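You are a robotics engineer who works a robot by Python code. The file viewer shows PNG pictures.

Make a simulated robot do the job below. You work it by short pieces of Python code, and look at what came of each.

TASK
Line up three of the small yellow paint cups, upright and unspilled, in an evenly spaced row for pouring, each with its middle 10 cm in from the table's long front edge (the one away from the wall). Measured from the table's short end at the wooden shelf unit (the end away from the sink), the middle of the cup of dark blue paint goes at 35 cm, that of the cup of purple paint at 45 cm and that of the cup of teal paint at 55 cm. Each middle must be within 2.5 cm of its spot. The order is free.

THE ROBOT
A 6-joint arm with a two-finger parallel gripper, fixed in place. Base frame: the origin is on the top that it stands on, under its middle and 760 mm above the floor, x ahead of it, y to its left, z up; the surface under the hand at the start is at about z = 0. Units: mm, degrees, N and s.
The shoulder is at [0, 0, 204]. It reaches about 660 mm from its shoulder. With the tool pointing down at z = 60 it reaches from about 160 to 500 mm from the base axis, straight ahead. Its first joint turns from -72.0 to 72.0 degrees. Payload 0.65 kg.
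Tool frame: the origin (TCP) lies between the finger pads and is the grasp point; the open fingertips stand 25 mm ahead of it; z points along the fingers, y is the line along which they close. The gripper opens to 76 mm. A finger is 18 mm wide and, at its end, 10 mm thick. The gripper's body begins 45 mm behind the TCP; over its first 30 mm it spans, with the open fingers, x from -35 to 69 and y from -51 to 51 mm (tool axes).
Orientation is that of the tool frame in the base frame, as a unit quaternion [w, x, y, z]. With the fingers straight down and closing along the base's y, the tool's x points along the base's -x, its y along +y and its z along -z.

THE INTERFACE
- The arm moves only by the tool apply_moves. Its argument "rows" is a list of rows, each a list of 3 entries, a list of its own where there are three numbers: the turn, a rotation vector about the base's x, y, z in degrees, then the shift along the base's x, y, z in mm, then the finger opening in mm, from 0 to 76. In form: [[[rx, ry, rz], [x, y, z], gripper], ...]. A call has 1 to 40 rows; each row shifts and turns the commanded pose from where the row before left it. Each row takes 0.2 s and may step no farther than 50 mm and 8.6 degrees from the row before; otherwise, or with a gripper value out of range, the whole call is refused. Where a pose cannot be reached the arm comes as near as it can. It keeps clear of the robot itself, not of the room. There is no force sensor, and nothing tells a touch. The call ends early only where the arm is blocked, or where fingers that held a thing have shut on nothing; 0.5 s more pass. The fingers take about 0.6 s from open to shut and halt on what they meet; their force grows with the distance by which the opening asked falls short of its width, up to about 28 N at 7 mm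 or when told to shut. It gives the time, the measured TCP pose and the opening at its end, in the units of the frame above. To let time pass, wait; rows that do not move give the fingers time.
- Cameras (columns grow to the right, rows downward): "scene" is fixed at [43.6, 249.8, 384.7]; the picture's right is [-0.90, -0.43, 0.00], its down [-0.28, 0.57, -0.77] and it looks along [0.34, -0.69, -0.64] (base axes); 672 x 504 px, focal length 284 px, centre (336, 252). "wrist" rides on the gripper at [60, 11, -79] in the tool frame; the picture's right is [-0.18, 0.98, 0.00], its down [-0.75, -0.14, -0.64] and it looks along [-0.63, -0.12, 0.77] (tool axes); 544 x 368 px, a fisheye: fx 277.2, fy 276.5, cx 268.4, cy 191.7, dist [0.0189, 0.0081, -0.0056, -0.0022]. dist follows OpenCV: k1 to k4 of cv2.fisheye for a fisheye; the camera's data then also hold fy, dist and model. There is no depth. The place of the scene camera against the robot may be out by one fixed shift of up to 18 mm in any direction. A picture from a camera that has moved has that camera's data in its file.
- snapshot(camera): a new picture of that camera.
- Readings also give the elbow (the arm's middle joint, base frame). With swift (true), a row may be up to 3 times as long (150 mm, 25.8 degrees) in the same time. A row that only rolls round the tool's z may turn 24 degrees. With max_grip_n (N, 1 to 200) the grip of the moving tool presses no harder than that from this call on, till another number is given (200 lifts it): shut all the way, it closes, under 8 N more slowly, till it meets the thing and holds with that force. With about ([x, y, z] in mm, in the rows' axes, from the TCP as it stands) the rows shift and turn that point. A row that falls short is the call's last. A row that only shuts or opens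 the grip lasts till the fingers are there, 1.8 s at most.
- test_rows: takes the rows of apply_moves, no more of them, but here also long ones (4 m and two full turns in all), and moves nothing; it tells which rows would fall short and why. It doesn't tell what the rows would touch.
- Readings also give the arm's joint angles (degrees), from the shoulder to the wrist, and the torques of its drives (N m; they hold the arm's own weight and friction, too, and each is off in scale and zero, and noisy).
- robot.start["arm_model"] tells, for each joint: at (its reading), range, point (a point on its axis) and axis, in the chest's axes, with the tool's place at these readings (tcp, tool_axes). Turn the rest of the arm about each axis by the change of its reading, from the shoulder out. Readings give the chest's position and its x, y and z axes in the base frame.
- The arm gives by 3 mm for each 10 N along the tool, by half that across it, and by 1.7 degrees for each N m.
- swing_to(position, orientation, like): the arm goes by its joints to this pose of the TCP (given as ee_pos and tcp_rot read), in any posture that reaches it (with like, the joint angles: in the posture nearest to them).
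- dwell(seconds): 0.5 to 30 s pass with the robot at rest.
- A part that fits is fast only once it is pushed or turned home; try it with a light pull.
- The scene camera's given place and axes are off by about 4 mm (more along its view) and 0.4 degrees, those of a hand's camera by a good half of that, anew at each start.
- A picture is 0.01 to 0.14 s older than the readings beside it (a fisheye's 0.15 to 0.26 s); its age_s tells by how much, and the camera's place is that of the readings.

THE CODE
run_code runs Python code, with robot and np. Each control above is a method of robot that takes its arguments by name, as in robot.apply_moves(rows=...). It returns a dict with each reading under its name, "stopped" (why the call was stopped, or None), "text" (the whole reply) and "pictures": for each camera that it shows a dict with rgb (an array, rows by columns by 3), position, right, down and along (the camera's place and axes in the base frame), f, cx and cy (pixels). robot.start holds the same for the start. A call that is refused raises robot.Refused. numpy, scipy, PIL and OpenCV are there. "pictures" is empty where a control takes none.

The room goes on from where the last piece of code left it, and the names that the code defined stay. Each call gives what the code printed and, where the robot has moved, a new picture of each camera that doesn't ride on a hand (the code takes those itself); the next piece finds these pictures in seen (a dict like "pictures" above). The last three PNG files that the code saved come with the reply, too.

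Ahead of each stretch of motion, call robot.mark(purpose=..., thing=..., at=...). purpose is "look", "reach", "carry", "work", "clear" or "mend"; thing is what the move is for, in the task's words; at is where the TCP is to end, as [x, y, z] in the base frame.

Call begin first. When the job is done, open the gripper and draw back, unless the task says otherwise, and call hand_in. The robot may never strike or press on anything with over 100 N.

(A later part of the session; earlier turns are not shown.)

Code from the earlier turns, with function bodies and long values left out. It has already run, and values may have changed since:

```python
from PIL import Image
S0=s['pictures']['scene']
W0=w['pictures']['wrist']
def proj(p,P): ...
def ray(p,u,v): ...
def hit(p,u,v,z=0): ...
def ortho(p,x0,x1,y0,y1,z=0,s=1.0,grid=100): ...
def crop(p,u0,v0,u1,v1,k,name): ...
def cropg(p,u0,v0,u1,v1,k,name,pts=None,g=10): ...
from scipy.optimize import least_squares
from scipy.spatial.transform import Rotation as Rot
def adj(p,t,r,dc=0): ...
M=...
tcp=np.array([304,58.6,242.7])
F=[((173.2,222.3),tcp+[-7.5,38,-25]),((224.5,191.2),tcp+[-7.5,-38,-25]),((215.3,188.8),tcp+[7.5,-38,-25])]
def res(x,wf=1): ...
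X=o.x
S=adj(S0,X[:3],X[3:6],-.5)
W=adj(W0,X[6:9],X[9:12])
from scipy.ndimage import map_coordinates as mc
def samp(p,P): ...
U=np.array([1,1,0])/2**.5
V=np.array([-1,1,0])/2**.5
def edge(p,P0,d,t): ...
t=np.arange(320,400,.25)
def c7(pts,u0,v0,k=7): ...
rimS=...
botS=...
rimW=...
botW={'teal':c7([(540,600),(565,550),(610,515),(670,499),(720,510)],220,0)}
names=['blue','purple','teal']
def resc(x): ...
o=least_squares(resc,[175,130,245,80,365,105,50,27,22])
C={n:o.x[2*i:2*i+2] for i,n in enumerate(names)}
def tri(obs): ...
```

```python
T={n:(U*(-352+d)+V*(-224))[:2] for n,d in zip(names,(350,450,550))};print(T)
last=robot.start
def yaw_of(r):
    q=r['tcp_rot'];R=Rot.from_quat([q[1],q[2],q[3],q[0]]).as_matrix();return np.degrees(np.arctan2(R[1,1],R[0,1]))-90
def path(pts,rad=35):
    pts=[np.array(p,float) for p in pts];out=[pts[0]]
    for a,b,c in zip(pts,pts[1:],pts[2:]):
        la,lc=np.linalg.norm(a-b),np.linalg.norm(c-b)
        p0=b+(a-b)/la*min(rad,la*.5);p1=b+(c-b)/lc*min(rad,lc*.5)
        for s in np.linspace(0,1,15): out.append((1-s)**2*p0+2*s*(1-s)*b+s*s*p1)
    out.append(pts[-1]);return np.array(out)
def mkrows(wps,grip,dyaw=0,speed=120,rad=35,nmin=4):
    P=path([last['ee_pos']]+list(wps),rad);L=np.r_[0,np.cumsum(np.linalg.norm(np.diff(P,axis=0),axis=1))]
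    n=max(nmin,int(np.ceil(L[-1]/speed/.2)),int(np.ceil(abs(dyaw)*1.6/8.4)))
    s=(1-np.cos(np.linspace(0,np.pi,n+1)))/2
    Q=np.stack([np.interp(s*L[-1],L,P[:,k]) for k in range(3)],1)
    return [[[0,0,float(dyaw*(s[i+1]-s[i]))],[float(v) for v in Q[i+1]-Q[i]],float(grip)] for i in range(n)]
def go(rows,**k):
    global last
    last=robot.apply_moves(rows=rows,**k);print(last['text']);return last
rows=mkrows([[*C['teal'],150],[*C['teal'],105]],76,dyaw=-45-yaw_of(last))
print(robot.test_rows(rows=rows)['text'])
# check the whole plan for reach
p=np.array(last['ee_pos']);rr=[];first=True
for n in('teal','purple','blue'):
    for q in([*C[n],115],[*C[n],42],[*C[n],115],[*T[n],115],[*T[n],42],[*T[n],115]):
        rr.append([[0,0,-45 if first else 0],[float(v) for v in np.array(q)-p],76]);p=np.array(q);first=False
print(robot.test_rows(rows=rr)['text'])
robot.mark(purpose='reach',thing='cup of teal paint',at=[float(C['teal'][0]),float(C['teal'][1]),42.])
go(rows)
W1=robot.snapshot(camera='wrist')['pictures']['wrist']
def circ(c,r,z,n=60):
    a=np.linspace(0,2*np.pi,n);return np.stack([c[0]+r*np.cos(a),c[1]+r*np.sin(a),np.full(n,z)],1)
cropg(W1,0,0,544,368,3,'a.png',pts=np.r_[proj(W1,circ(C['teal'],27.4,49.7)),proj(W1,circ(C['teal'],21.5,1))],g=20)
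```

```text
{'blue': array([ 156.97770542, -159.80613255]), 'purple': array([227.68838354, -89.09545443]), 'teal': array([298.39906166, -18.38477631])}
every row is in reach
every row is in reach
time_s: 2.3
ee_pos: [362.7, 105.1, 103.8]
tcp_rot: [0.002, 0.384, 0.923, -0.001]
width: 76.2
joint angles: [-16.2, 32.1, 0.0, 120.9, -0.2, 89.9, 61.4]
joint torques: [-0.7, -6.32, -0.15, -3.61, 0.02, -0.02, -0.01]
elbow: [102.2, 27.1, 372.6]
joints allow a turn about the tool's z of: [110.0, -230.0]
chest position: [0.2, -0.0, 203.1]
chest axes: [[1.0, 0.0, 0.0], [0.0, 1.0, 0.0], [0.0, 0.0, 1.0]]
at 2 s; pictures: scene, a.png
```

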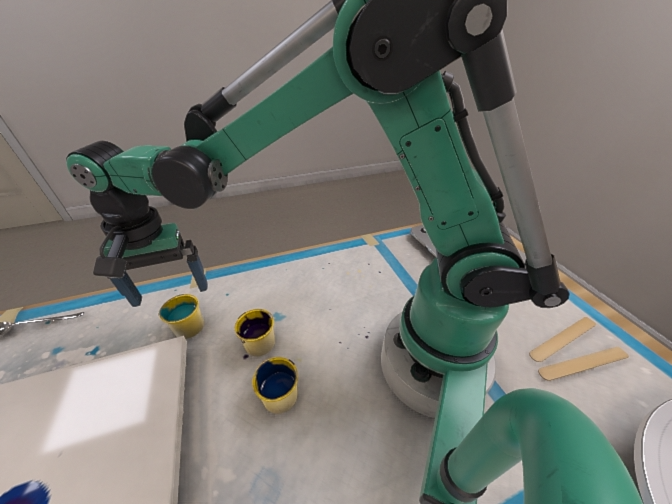

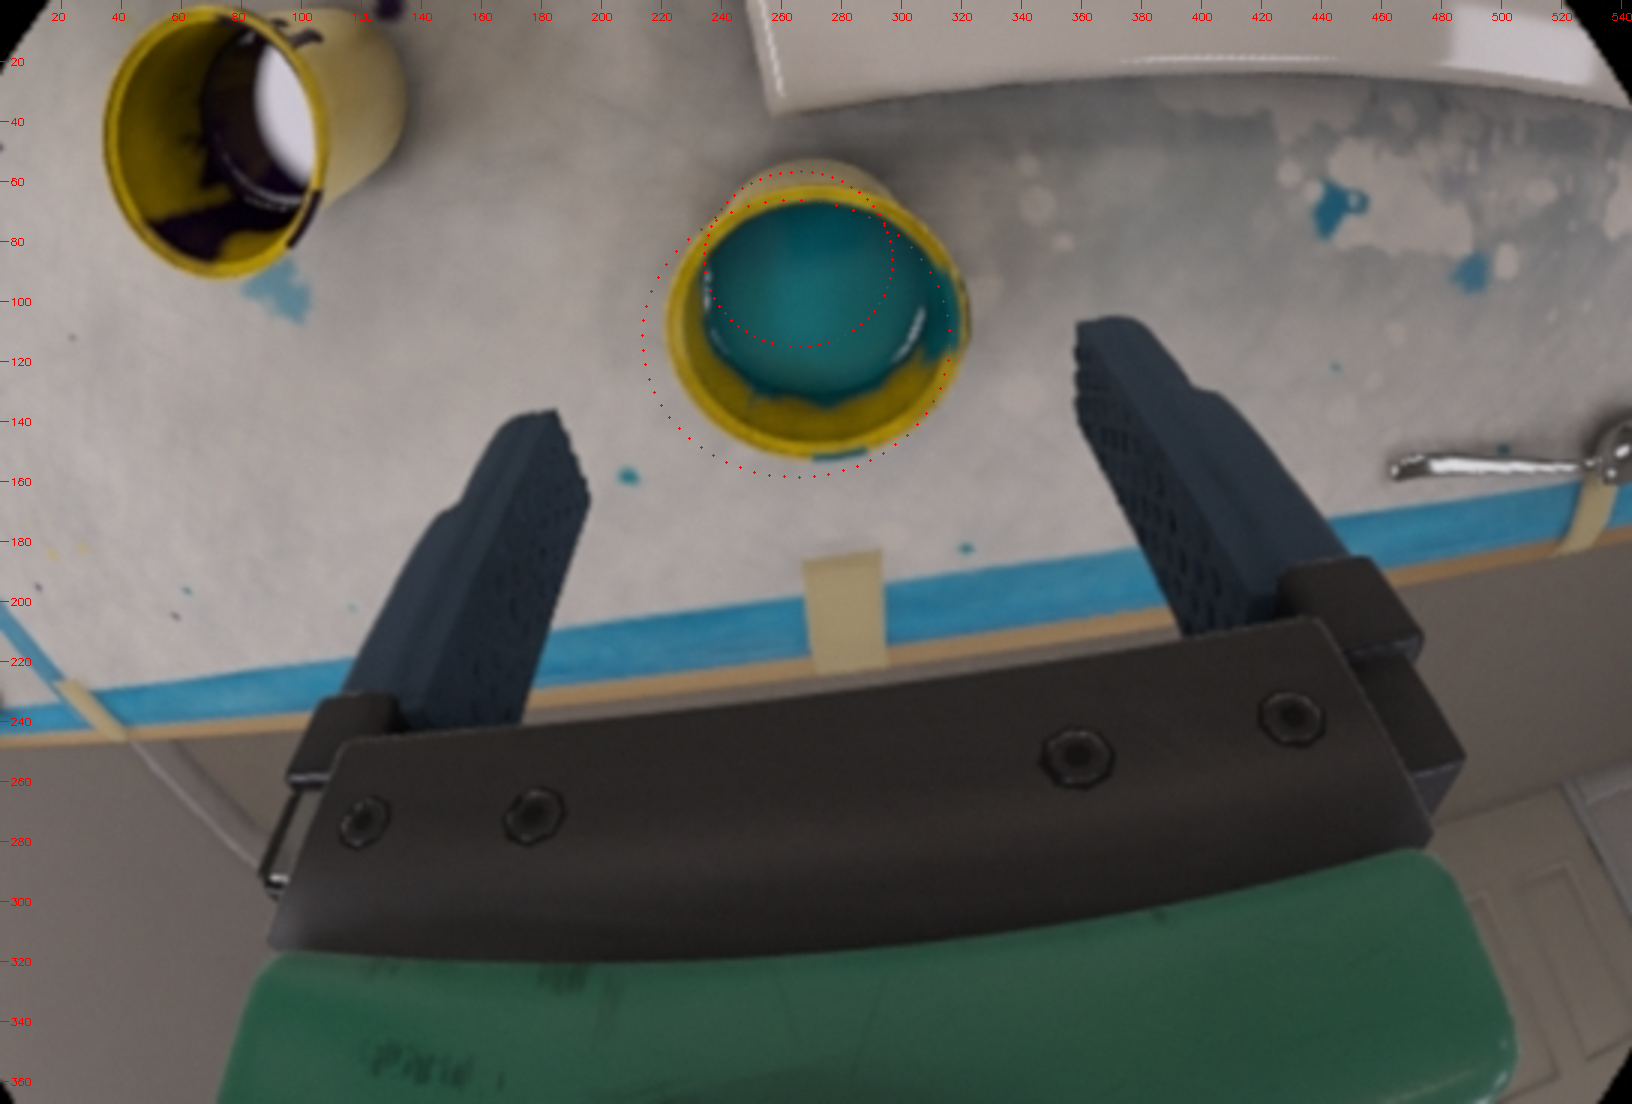

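```python
W1=robot.snapshot(camera='wrist')['pictures']['wrist'];S1=seen['scene']
def adjw(p,x):
    B=np.stack([p['right'],p['down'],p['along']],1);return adj(p,B@x[:3],B@x[3:6])
c3=lambda pts:c7(pts,0,0,3)
M1=c3([(628,476),(966,548),(352,608),(175,616),(187,591),(881,549),(802,563),(77,680),(57,682),(1336,367)])
def rimpts(p,c,R=27.2,h=49.7,n=48,w=7):
    out=[];t=np.arange(R-w,R+w,.1)
    for a in np.linspace(0,2*np.pi,n,endpoint=False):
        P=np.stack([c[0]+t*np.cos(a),c[1]+t*np.sin(a),np.full_like(t,h)],1);uv=proj(p,P)
        if uv.min()<1 or uv[:,0].max()>p['rgb'].shape[1]-2: continue
        col=samp(p,P);y=(col[:,0]+col[:,1])/2-col[:,2]
        i=np.argmax(y)
        if y[i]<70 or y[-1]>35: continue
        j=i+np.argmax(y[i:]<(y[i]+y[-1])/2)
        if col[min(j+8,len(t)-1)].sum()<250: continue
        out.append(uv[j])
    return out
rim1={'teal':rimpts(W1,C['teal']+[0,4]),'purple':rimpts(W1,C['purple']+[0,3])}
bot1={'teal':c3([(760,168),(810,158),(860,169)]),'purple':c3([(390,38),(405,95),(392,148)])}
print({k:len(v) for k,v in rim1.items()})
FW=[(c3([(556,409)])[0],[7.5,-38,25]),(c3([(591,498)])[0],[-7.5,-38,25]),(c3([(1077,322)])[0],[7.5,38,25]),(c3([(1075,408)])[0],[-7.5,38,25])]
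def resb(x):
    s=adj(S0,x[:3],x[3:6],-.5);w0=adjw(W0,x[6:12]);w1=adj(adjw(W1,x[6:12]),x[22:25],x[25:28]);r=[];z=x[12]
    for (a,b),c in zip(M,M1):
        P=hit(w0,*b,z=z);r+=list((proj(s,P)-a)/.4)+list((proj(w1,P)-c)/.6)
    for a,P in F: r+=list((proj(s,P)-a)/1.5)
    for a,P in FW: r+=list((proj(w0,tcp+np.array(P)*[-1,1,-1])-a)/2.5)
    h,R,rb=x[19:22]
    for i,n in enumerate(names):
        c=x[13+2*i:15+2*i]
        for p,D,zz,rr in((s,rimS,h,R),(s,botS,z,rb),(w0,rimW,h,R),(w0,botW,z,rb),(w1,rim1,h,R),(w1,bot1,z,rb)):
            for a in D.get(n,[]): r.append((np.linalg.norm(hit(p,*a,z=zz)[:2]-c)-rr)/.7)
    r+=list(x[:3]/10)+list(x[3:6]/.3)+list(x[6:9]/2)+list(x[9:12]/.25)+[(z-.5)/1.5]+list(x[22:25]/.4)+list(x[25:28]/.12)
    return r
x0=np.r_[X[:6],np.zeros(7),C['blue'],C['purple'],C['teal'],50,27,21.5,np.zeros(6)]
o=least_squares(resb,x0,loss='soft_l1');XB=o.x;print(XB.round(2));print(np.round(o.fun[:54],1),np.std(o.fun))
S=adj(S0,XB[:3],XB[3:6],-.5);C={n:XB[13+2*i:15+2*i] for i,n in enumerate(names)};H,RR,RB=XB[19:22]
w=adjw(W1,XB[6:12])
cropg(w,0,0,544,368,3,'a.png',pts=np.vstack([proj(w,circ(C[n],r,z)) for n in('teal','purple') for r,z in((RR,H),(RB,XB[12]))]),g=20)
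Z=np.array([0,0,XB[12]])
print([edge(S,U*u+Z,-V,np.arange(295,345,.25)) for u in(0,100,200)],[edge(S,V*v+Z,-U,np.arange(320,400,.25)) for v in(-160,-150,-30,0,30,60)])
```

```text
{'teal': 40, 'purple': 29}
[-7.2200e+00 -2.0400e+00 -1.6300e+00  2.0000e-02  6.0000e-02 -9.0000e-02
 -3.5500e+00  4.4100e+00 -1.9000e-01 -9.0000e-02  2.3000e-01  1.1000e-01
  2.0700e+00  1.7330e+02  1.2957e+02  2.4472e+02  7.8220e+01  3.6409e+02
  1.0375e+02  4.9750e+01  2.7340e+01  2.1880e+01  1.2000e-01 -5.0000e-02
 -4.0000e-02 -3.0000e-02 -7.0000e-02  2.8000e-01]
[ 0.5 -0.5  0.3  0.3  0.7 -0.9 -1.   0.8 -0.7 -0.1 -0.1  0.5 -0.8 -0.6
  1.3  0.6 -0.7 -0.7  0.6  0.4  0.7  0.  -1.   0.2 -1.   0.9  0.9 -2.5
  0.7  0.1  0.5 -0.5 -0.   0.2 -1.7  0.  -0.3 -0.2 -0.1 -0.2  0.6 -0.6
  0.4 -0.4  0.4 -0.5 -0.   0.3 -0.4 -0.7 -0.1  0.3  0.3  1. ] 0.6179845143198219
[np.float64(322.75), np.float64(323.0), np.float64(323.0)] [np.float64(345.0), np.float64(345.0), np.float64(345.25), np.float64(345.0), np.float64(345.0), np.float64(345.0)]
at 2 s; pictures: a.png
```

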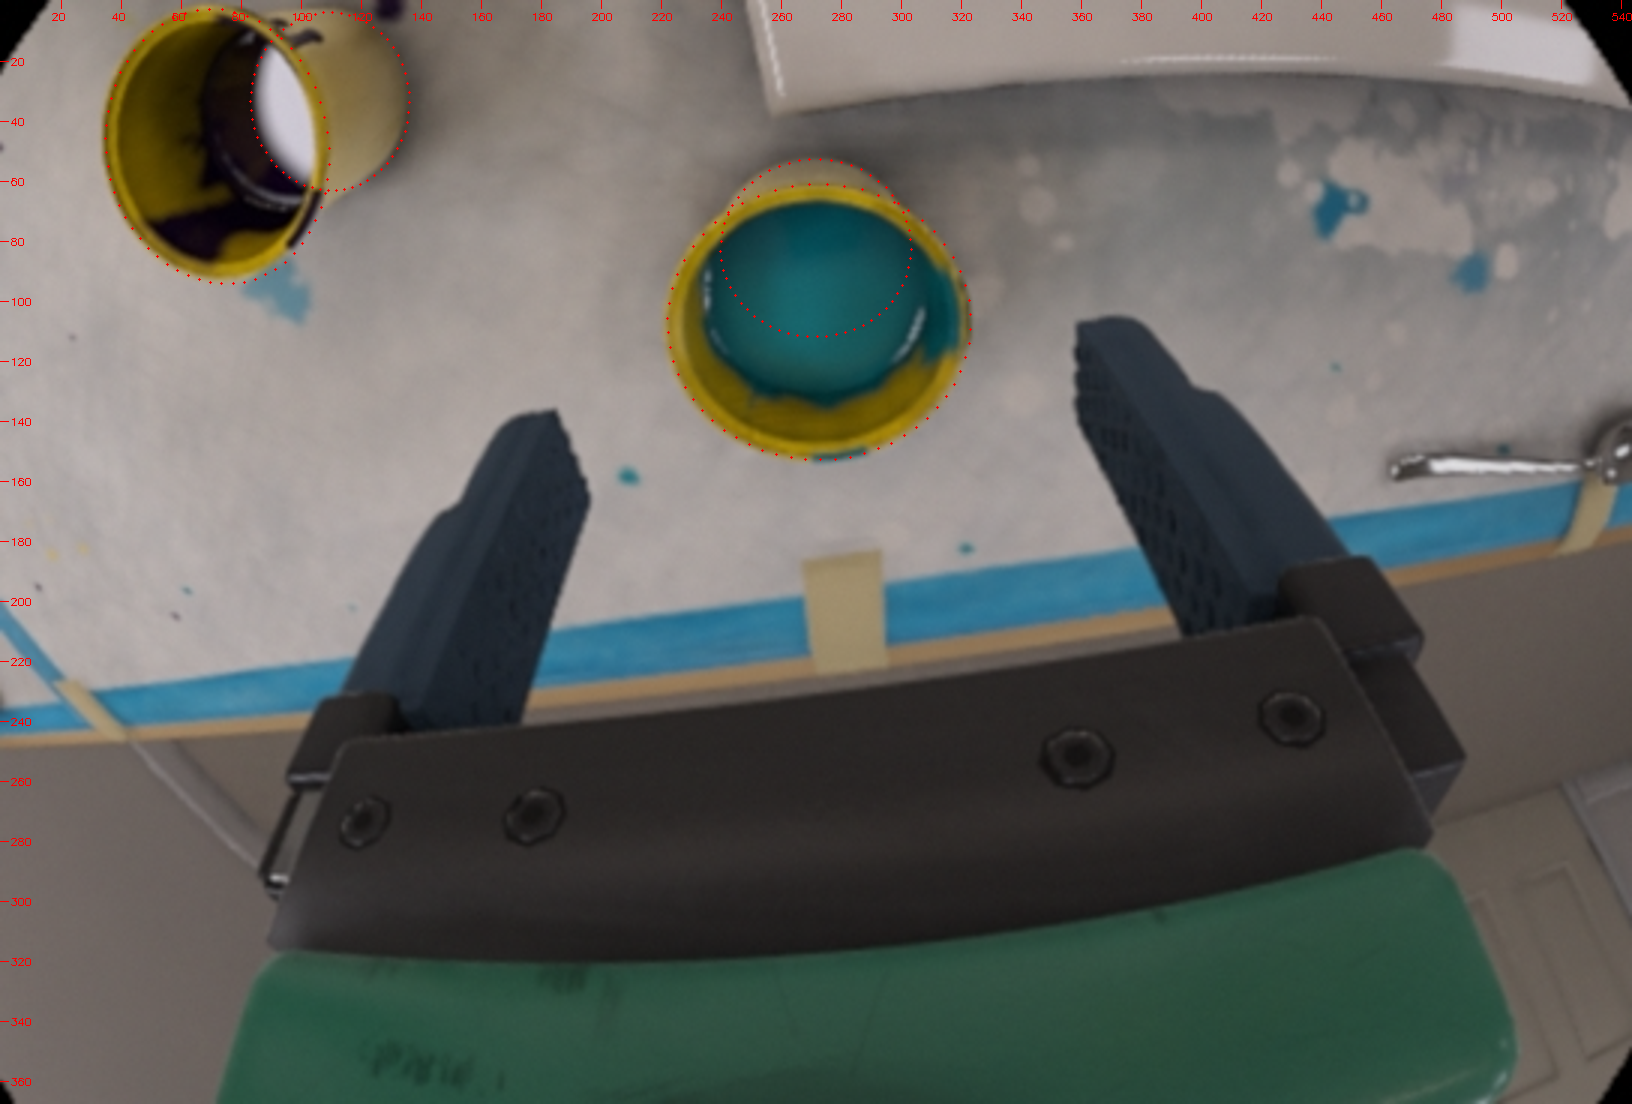

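```python
np.set_printoptions(suppress=True)
T={n:(U*(-347+d)+V*(-223))[:2] for n,d in zip(names,(350,450,550))};print(T)
ZG=42
rows=mkrows([[*C['teal'],ZG]],76,speed=60)+[[[0,0,0],[0,0,0],76]]+[[[0,0,0],[0,0,0],0]]
go(rows,max_grip_n=6)
W2=robot.snapshot(camera='wrist')['pictures']['wrist'];w=adjw(W2,XB[6:12])
cropg(w,0,0,544,368,2,'a.png',pts=np.vstack([proj(w,circ(C[n],r,z)) for n in('teal',) for r,z in((RR,H),(RB,XB[12]))]),g=20)
```

```text
{'blue': array([ 159.80613255, -155.56349186]), 'purple': array([230.51681067, -84.85281374]), 'teal': array([301.22748879, -14.14213562])}
time_s: 5.7
ee_pos: [363.4, 103.5, 43.2]
tcp_rot: [0.001, 0.383, 0.924, -0.001]
width: 54.4
joint angles: [-15.9, 43.0, 0.0, 134.9, -0.2, 89.9, 61.0]
joint torques: [-0.15, -5.88, -0.2, -2.9, 0.01, -0.03, 0.03]
elbow: [129.8, 35.9, 349.3]
joints allow a turn about the tool's z of: [110.0, -230.0]
chest position: [0.2, -0.0, 203.1]
chest axes: [[1.0, 0.0, 0.0], [0.0, 1.0, 0.0], [0.0, 0.0, 1.0]]
at 6 s; pictures: scene, a.png
```

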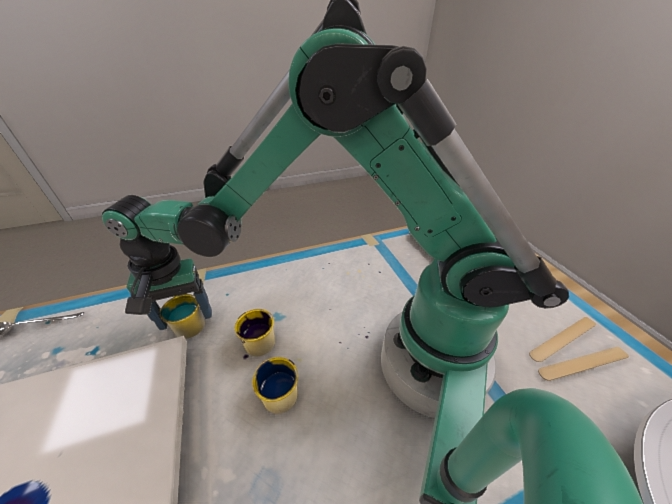

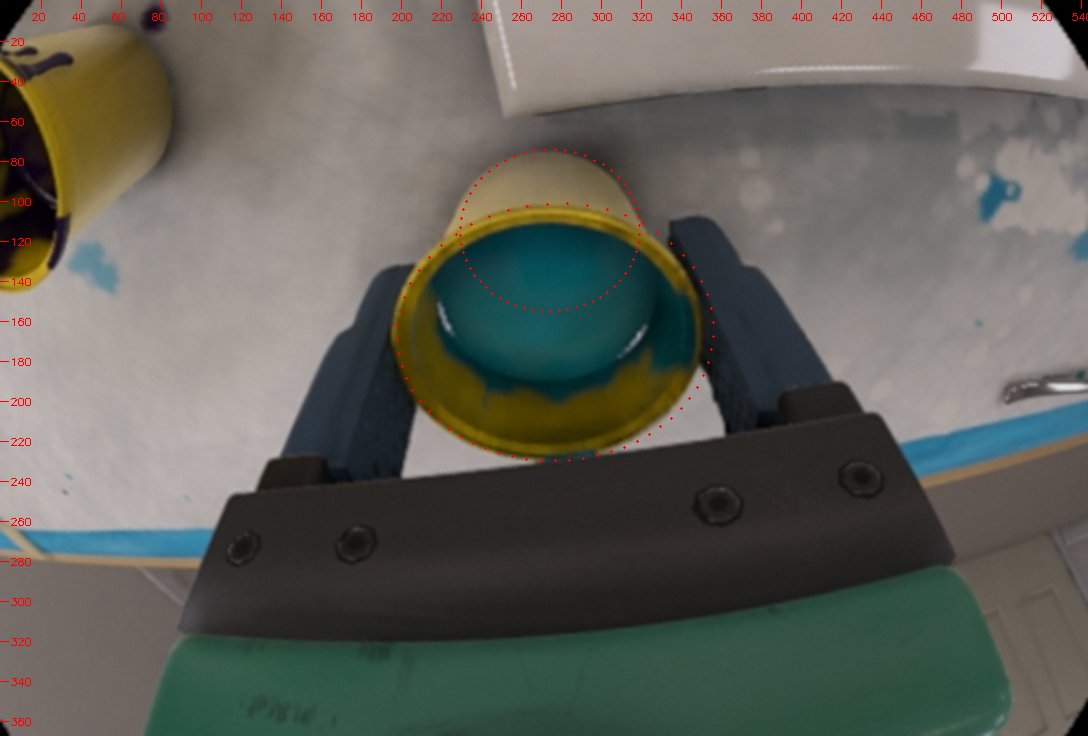

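```python
cmd=np.array([363.5,102.9,43.2])
def mkrows(wps,grip,dyaw=0,speed=120,rad=35,nmin=4,start=None):
    P=path([cmd if start is None else start]+list(wps),rad);L=np.r_[0,np.cumsum(np.linalg.norm(np.diff(P,axis=0),axis=1))]
    n=max(nmin,int(np.ceil(L[-1]/speed/.2)),int(np.ceil(abs(dyaw)*1.6/8.4)))
    s=(1-np.cos(np.linspace(0,np.pi,n+1)))/2
    Q=np.stack([np.interp(s*L[-1],L,P[:,k]) for k in range(3)],1)
    return [[[0,0,float(dyaw*(s[i+1]-s[i]))],[float(v) for v in Q[i+1]-Q[i]],float(grip)] for i in range(n)]
def go(rows,**k):
    global last,cmd
    last=robot.apply_moves(rows=rows,**k);cmd=cmd+np.sum([r[1] for r in rows],0)
    print({k:last[k] for k in('stopped','time_s','ee_pos','tcp_rot','width','joint torques')},cmd.round(1))
    assert last['stopped'] is None
def wshot(cs,name='a.png'):
    p=robot.snapshot(camera='wrist')['pictures']['wrist'];w=adjw(p,XB[6:12])
    cropg(w,0,0,544,368,2,name,pts=np.vstack([proj(w,circ(c,r,z)) for c in cs for r,z in((RR,H),(RB,XB[12]))]),g=20);return w
def sshot(cs,name='b.png'):
    p=robot.snapshot(camera='scene')['pictures']['scene'];s=adj(p,XB[:3],XB[3:6],-.5)
    cropg(s,150,190,430,430,4,name,pts=np.vstack([proj(s,circ(c,r,z,30)) for c in cs for r,z in((RR,H),(RB,XB[12]))]),g=20);return s
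fl=lambda c,z:[float(c[0]),float(c[1]),float(z)]
robot.mark(purpose='carry',thing='cup of teal paint',at=fl(T['teal'],43))
go(mkrows([[*cmd[:2],92],[*T['teal'],92],[*T['teal'],43]],0,speed=70,rad=30))
w=wshot([T['teal']]);s=sshot([T['teal']])
```

```text
{'stopped': None, 'time_s': 9.2, 'ee_pos': [302.0, -14.6, 43.3], 'tcp_rot': [0.001, 0.383, 0.924, -0.001], 'width': 54.4, 'joint torques': [-0.05, -4.74, -0.12, -2.41, -0.02, -0.02, 0.03]} [301.2 -14.1  43. ]
at 9 s; pictures: scene, a.png, b.png
```

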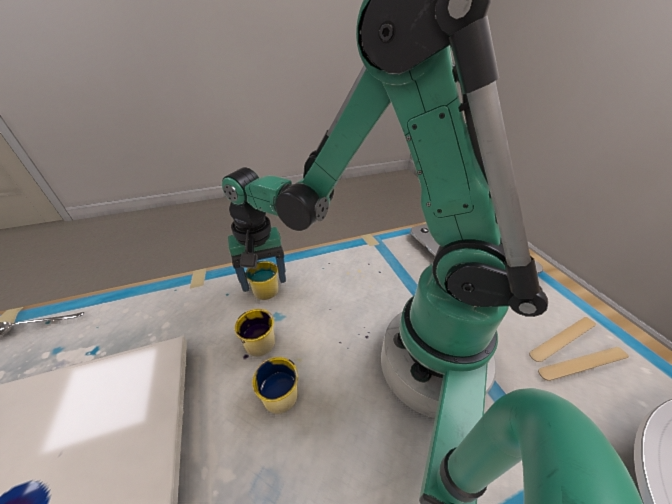

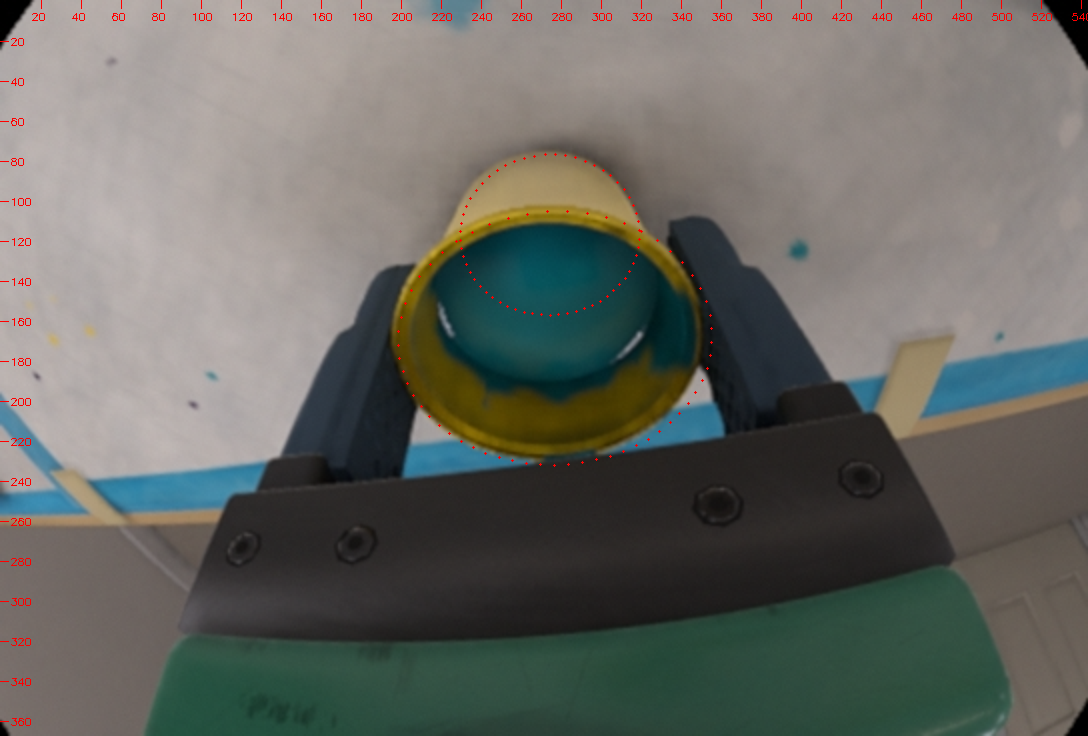

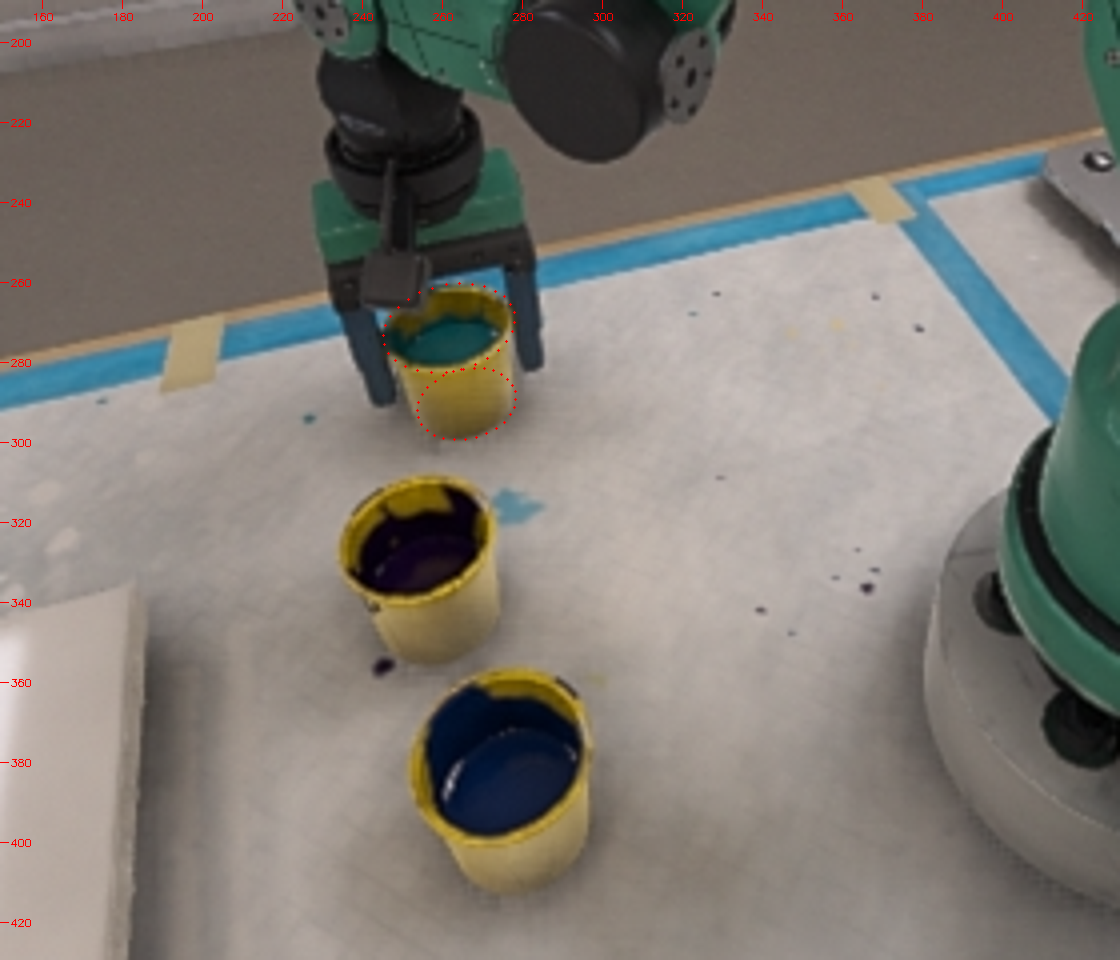

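```python
Z0=lambda g:[[[0,0,0],[0,0,0],g]]
robot.mark(purpose='clear',thing='cup of teal paint',at=fl(cmd,cmd[2]))
go(Z0(76))
robot.mark(purpose='reach',thing='cup of purple paint',at=fl(C['purple'],43))
go(mkrows([[*cmd[:2],115],[*C['purple'],115],[*C['purple'],43]],76,speed=100,rad=28)+Z0(76)+Z0(0),max_grip_n=6)
w=wshot([C['purple'],T['teal']]);s=sshot([C['purple'],T['teal']])
```

```text
{'stopped': None, 'time_s': 9.7, 'ee_pos': [302.0, -14.6, 43.2], 'tcp_rot': [0.001, 0.383, 0.924, -0.001], 'width': 76.0, 'joint torques': [-0.17, -4.86, 0.0, -2.48, 0.02, -0.03, 0.02]} [301.2 -14.1  43. ]
{'stopped': None, 'time_s': 14.4, 'ee_pos': [244.8, 79.9, 44.1], 'tcp_rot': [0.001, 0.383, 0.924, -0.001], 'width': 54.0, 'joint torques': [-0.08, -3.68, -0.19, -2.13, -0.01, -0.04, 0.03]} [244.7  78.2  43. ]
at 14 s; pictures: scene, a.png, b.png
```

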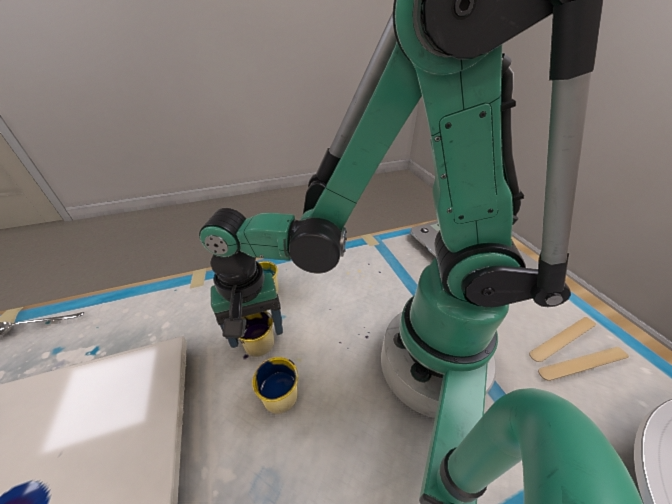

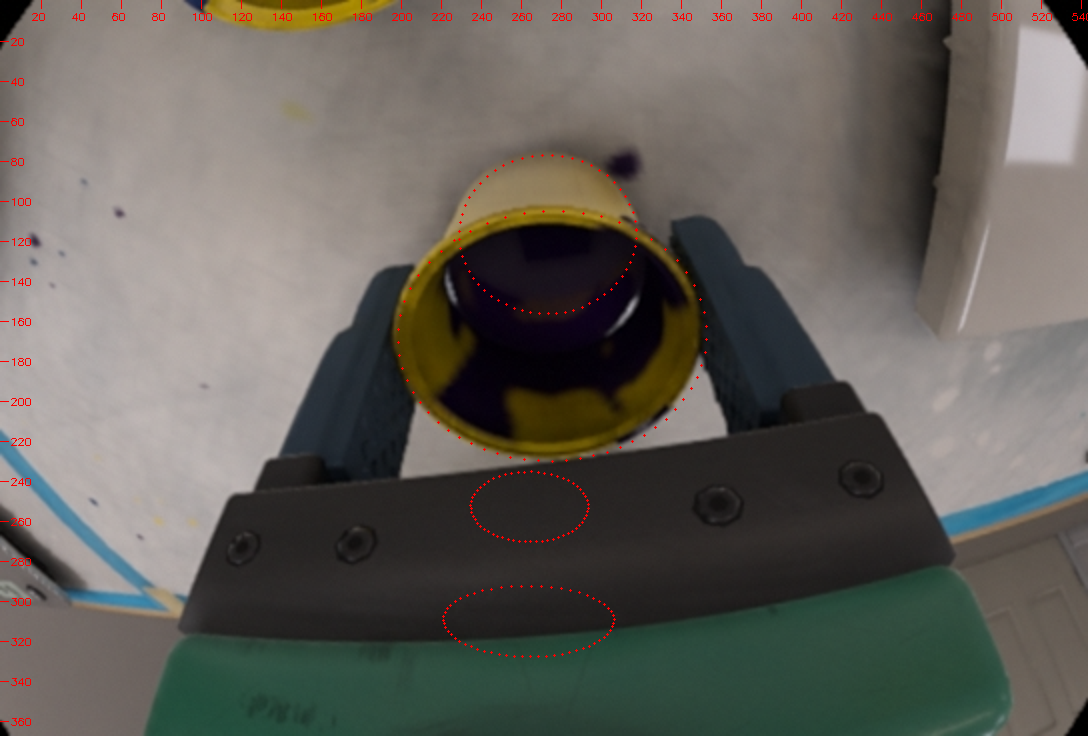

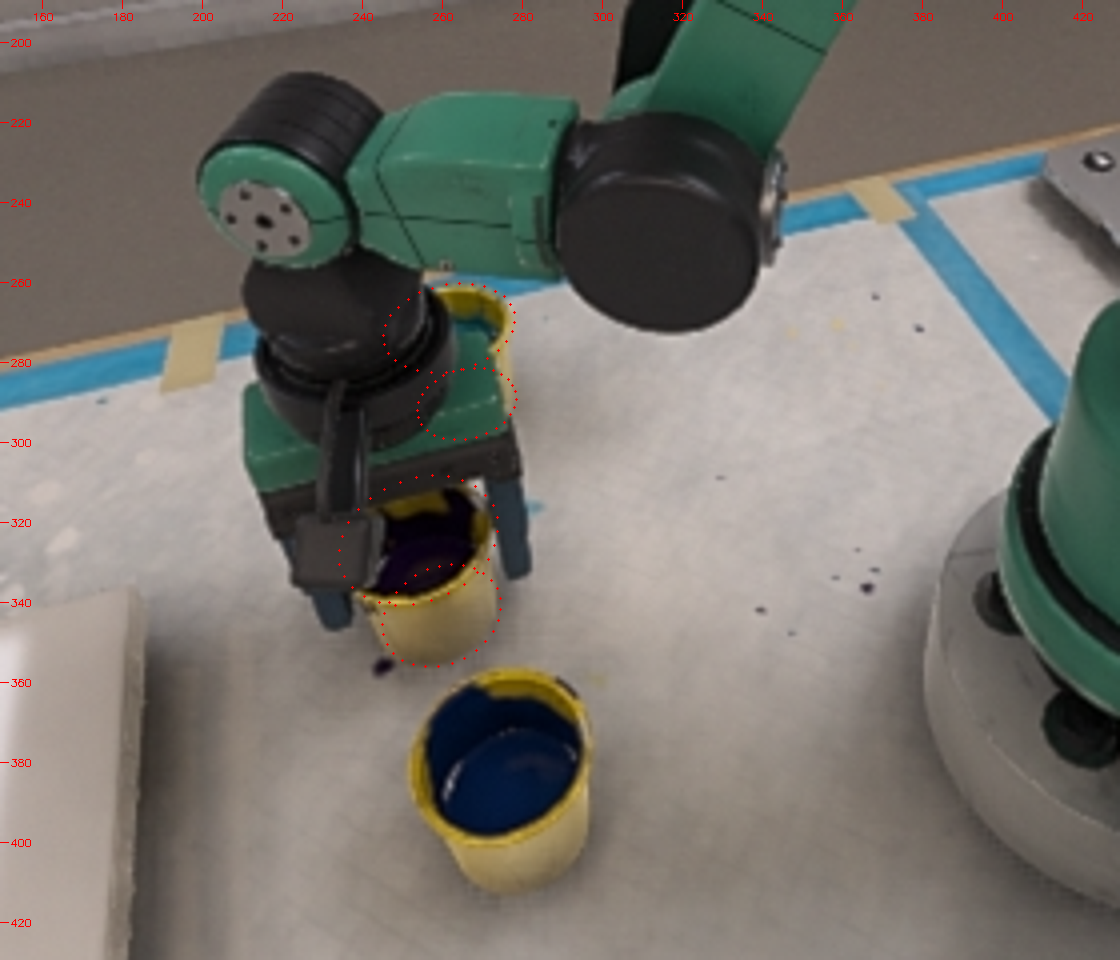

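```python
robot.mark(purpose='carry',thing='cup of purple paint',at=fl(T['purple'],43.5))
cmd=np.array([244.8,79.2,43.7])
go(mkrows([[*cmd[:2],112],[*T['purple'],112],[*T['purple'],43.4]],0,speed=80,rad=32))
w=wshot([T['purple'],T['teal']]);s=sshot([T['purple'],T['teal'],C['blue']])
```

```text
{'stopped': None, 'time_s': 18.3, 'ee_pos': [231.8, -83.7, 43.5], 'tcp_rot': [0.001, 0.383, 0.924, -0.001], 'width': 54.0, 'joint torques': [0.41, -3.56, -0.1, -1.8, -0.11, 0.03, 0.0]} [230.5 -84.9  43.4]
at 18 s; pictures: scene, a.png, b.png
```

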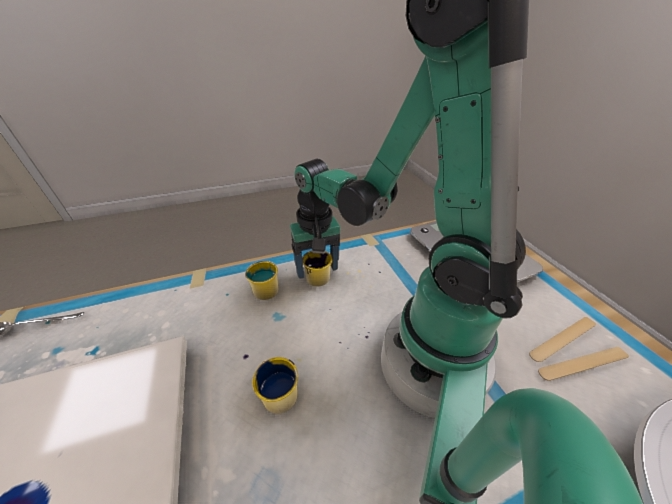

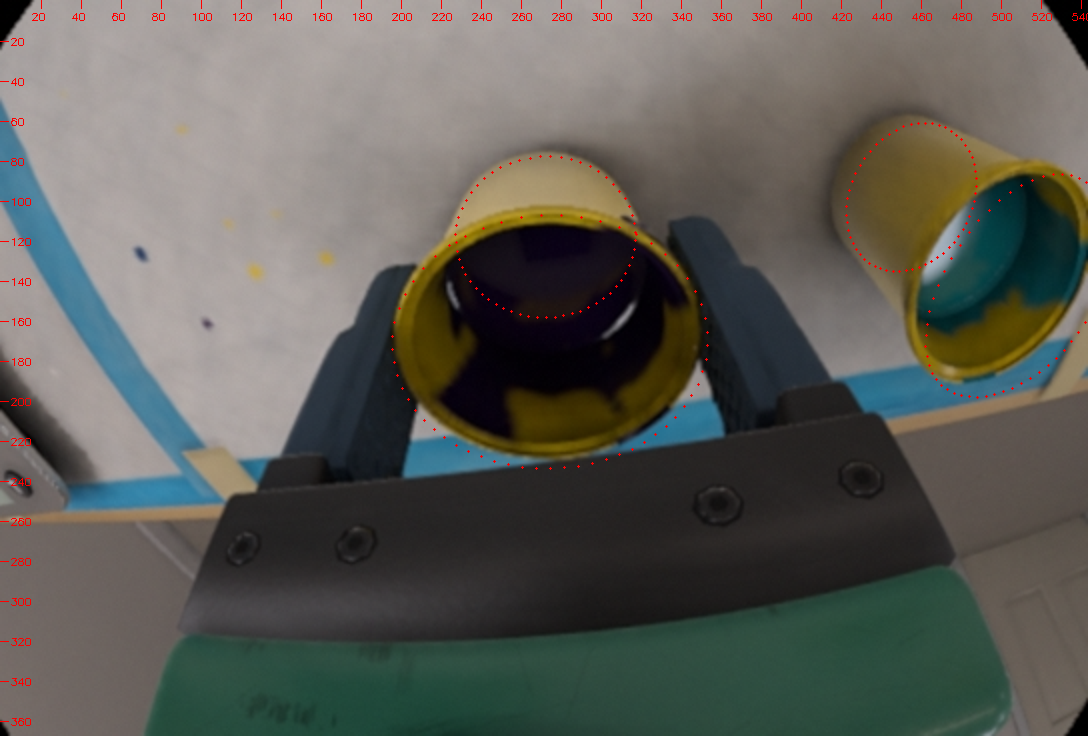

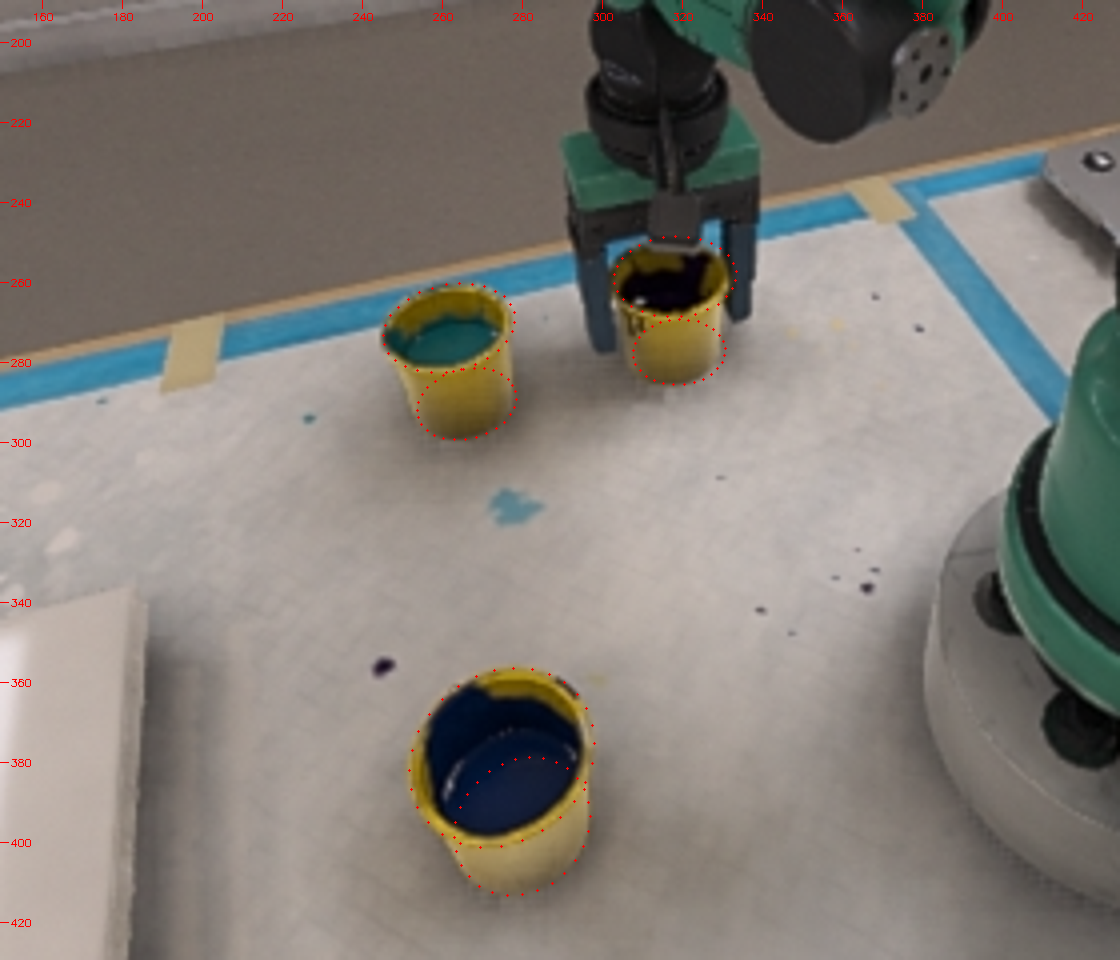

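```python
robot.mark(purpose='clear',thing='cup of purple paint',at=fl(cmd,cmd[2]))
go(Z0(76))
cmd=(cmd+np.array(last['ee_pos']))/2
rows=mkrows([[*cmd[:2],115],[*C['blue'],115],[*C['blue'],43]],76,speed=125,rad=28)+Z0(76)+Z0(0)
t=robot.test_rows(rows=rows)['text'];print(t);assert 'every row' in t
robot.mark(purpose='reach',thing='cup of dark blue paint',at=fl(C['blue'],43))
go(rows,max_grip_n=6)
w=wshot([C['blue']]);s=sshot([T['purple'],T['teal'],C['blue']])
```

```text
{'stopped': None, 'time_s': 19.0, 'ee_pos': [231.6, -84.5, 42.9], 'tcp_rot': [0.001, 0.383, 0.924, -0.001], 'width': 75.9, 'joint torques': [-0.08, -4.05, -0.03, -2.19, 0.0, -0.02, 0.02]} [230.5 -84.9  43.4]
every row is in reach
{'stopped': None, 'time_s': 24.3, 'ee_pos': [173.5, 128.0, 43.3], 'tcp_rot': [0.001, 0.383, 0.924, -0.001], 'width': 52.7, 'joint torques': [-0.16, -2.66, -0.03, -1.48, 0.0, -0.05, 0.05]} [173.3 129.6  43. ]
at 24 s; pictures: scene, a.png, b.png
```

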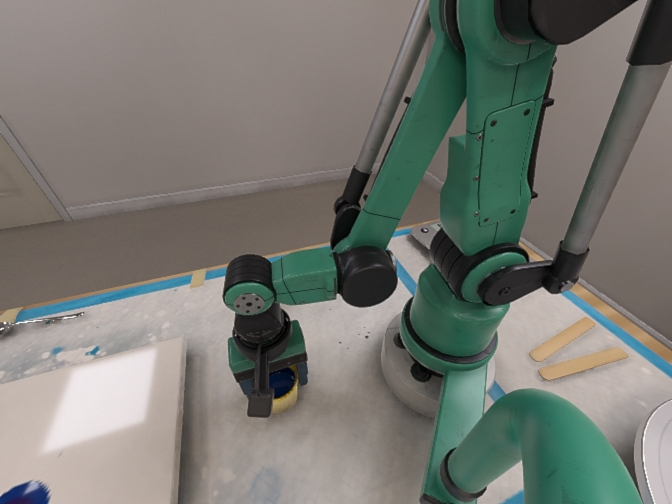

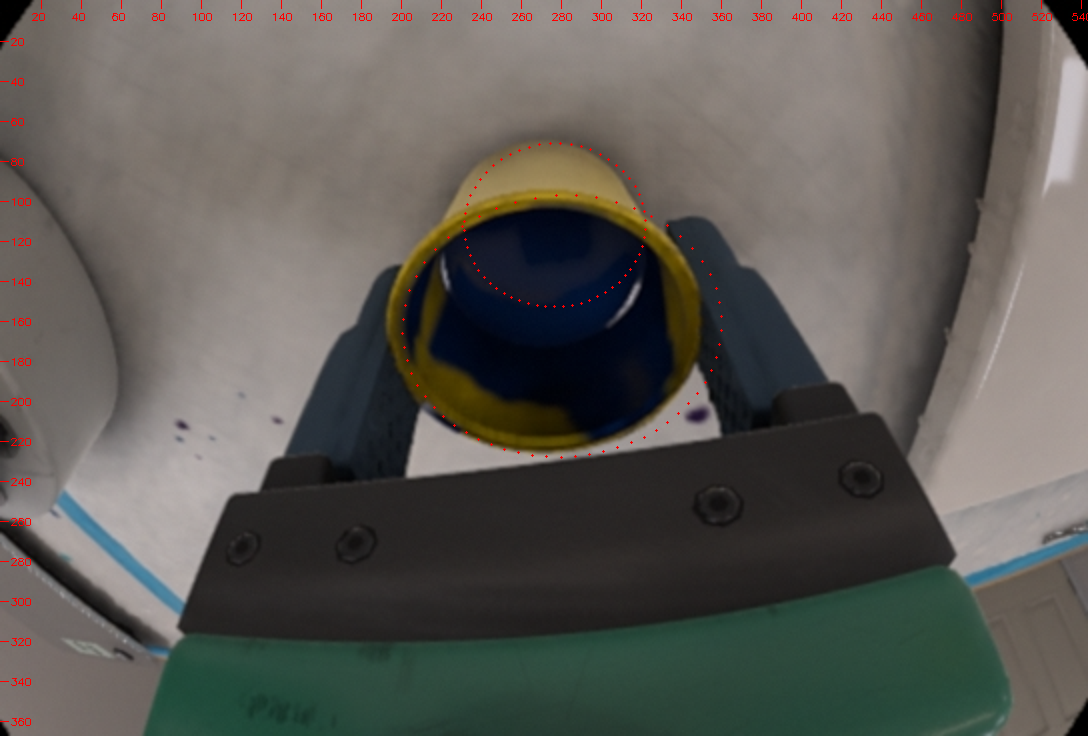

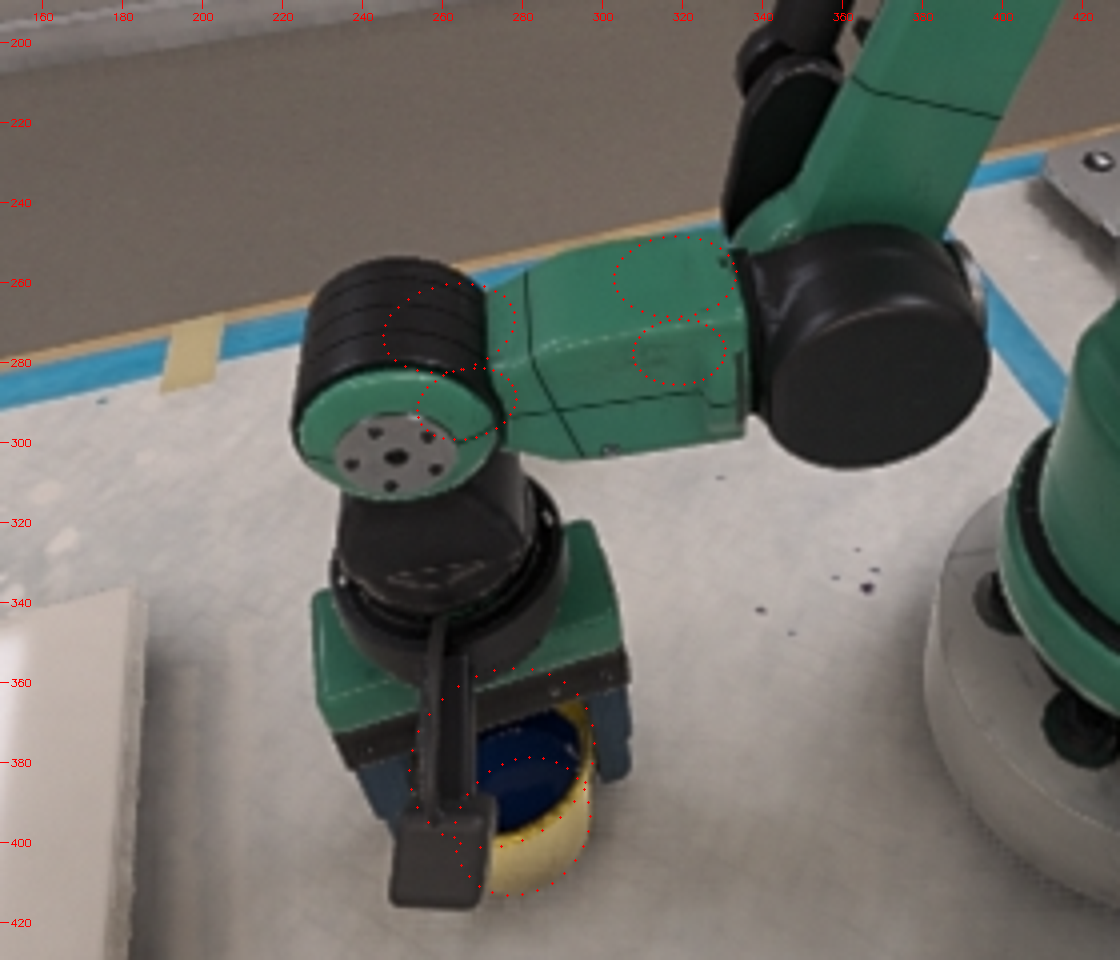

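```python
cmd=np.array([173.5,128.6,43.2])
tb=T['blue']-2*V[:2]
a=np.linspace(0,1,9)[2:-2]
mid=[[*(cmd[:2]*(1-s)+tb*s+[20*np.sin(np.pi*s),0]),112] for s in a]
rows=mkrows([[*cmd[:2],112]]+mid+[[*tb,112],[*tb,43.0]],0,speed=90,rad=32)
t=robot.test_rows(rows=rows)['text'];print(len(rows),t);assert 'every row' in t
robot.mark(purpose='carry',thing='cup of dark blue paint',at=fl(tb,43))
go(rows)
w=wshot([T['blue'],T['purple']]);s=sshot([T['purple'],T['teal'],T['blue']])
```

```text
23 every row is in reach
{'stopped': None, 'time_s': 29.3, 'ee_pos': [160.7, -157.3, 42.2], 'tcp_rot': [0.001, 0.383, 0.924, -0.001], 'width': 52.7, 'joint torques': [-0.37, -2.62, -0.14, -1.77, -0.01, 0.02, 0.04]} [ 161.2 -157.    43. ]
at 29 s; pictures: scene, a.png, b.png
```

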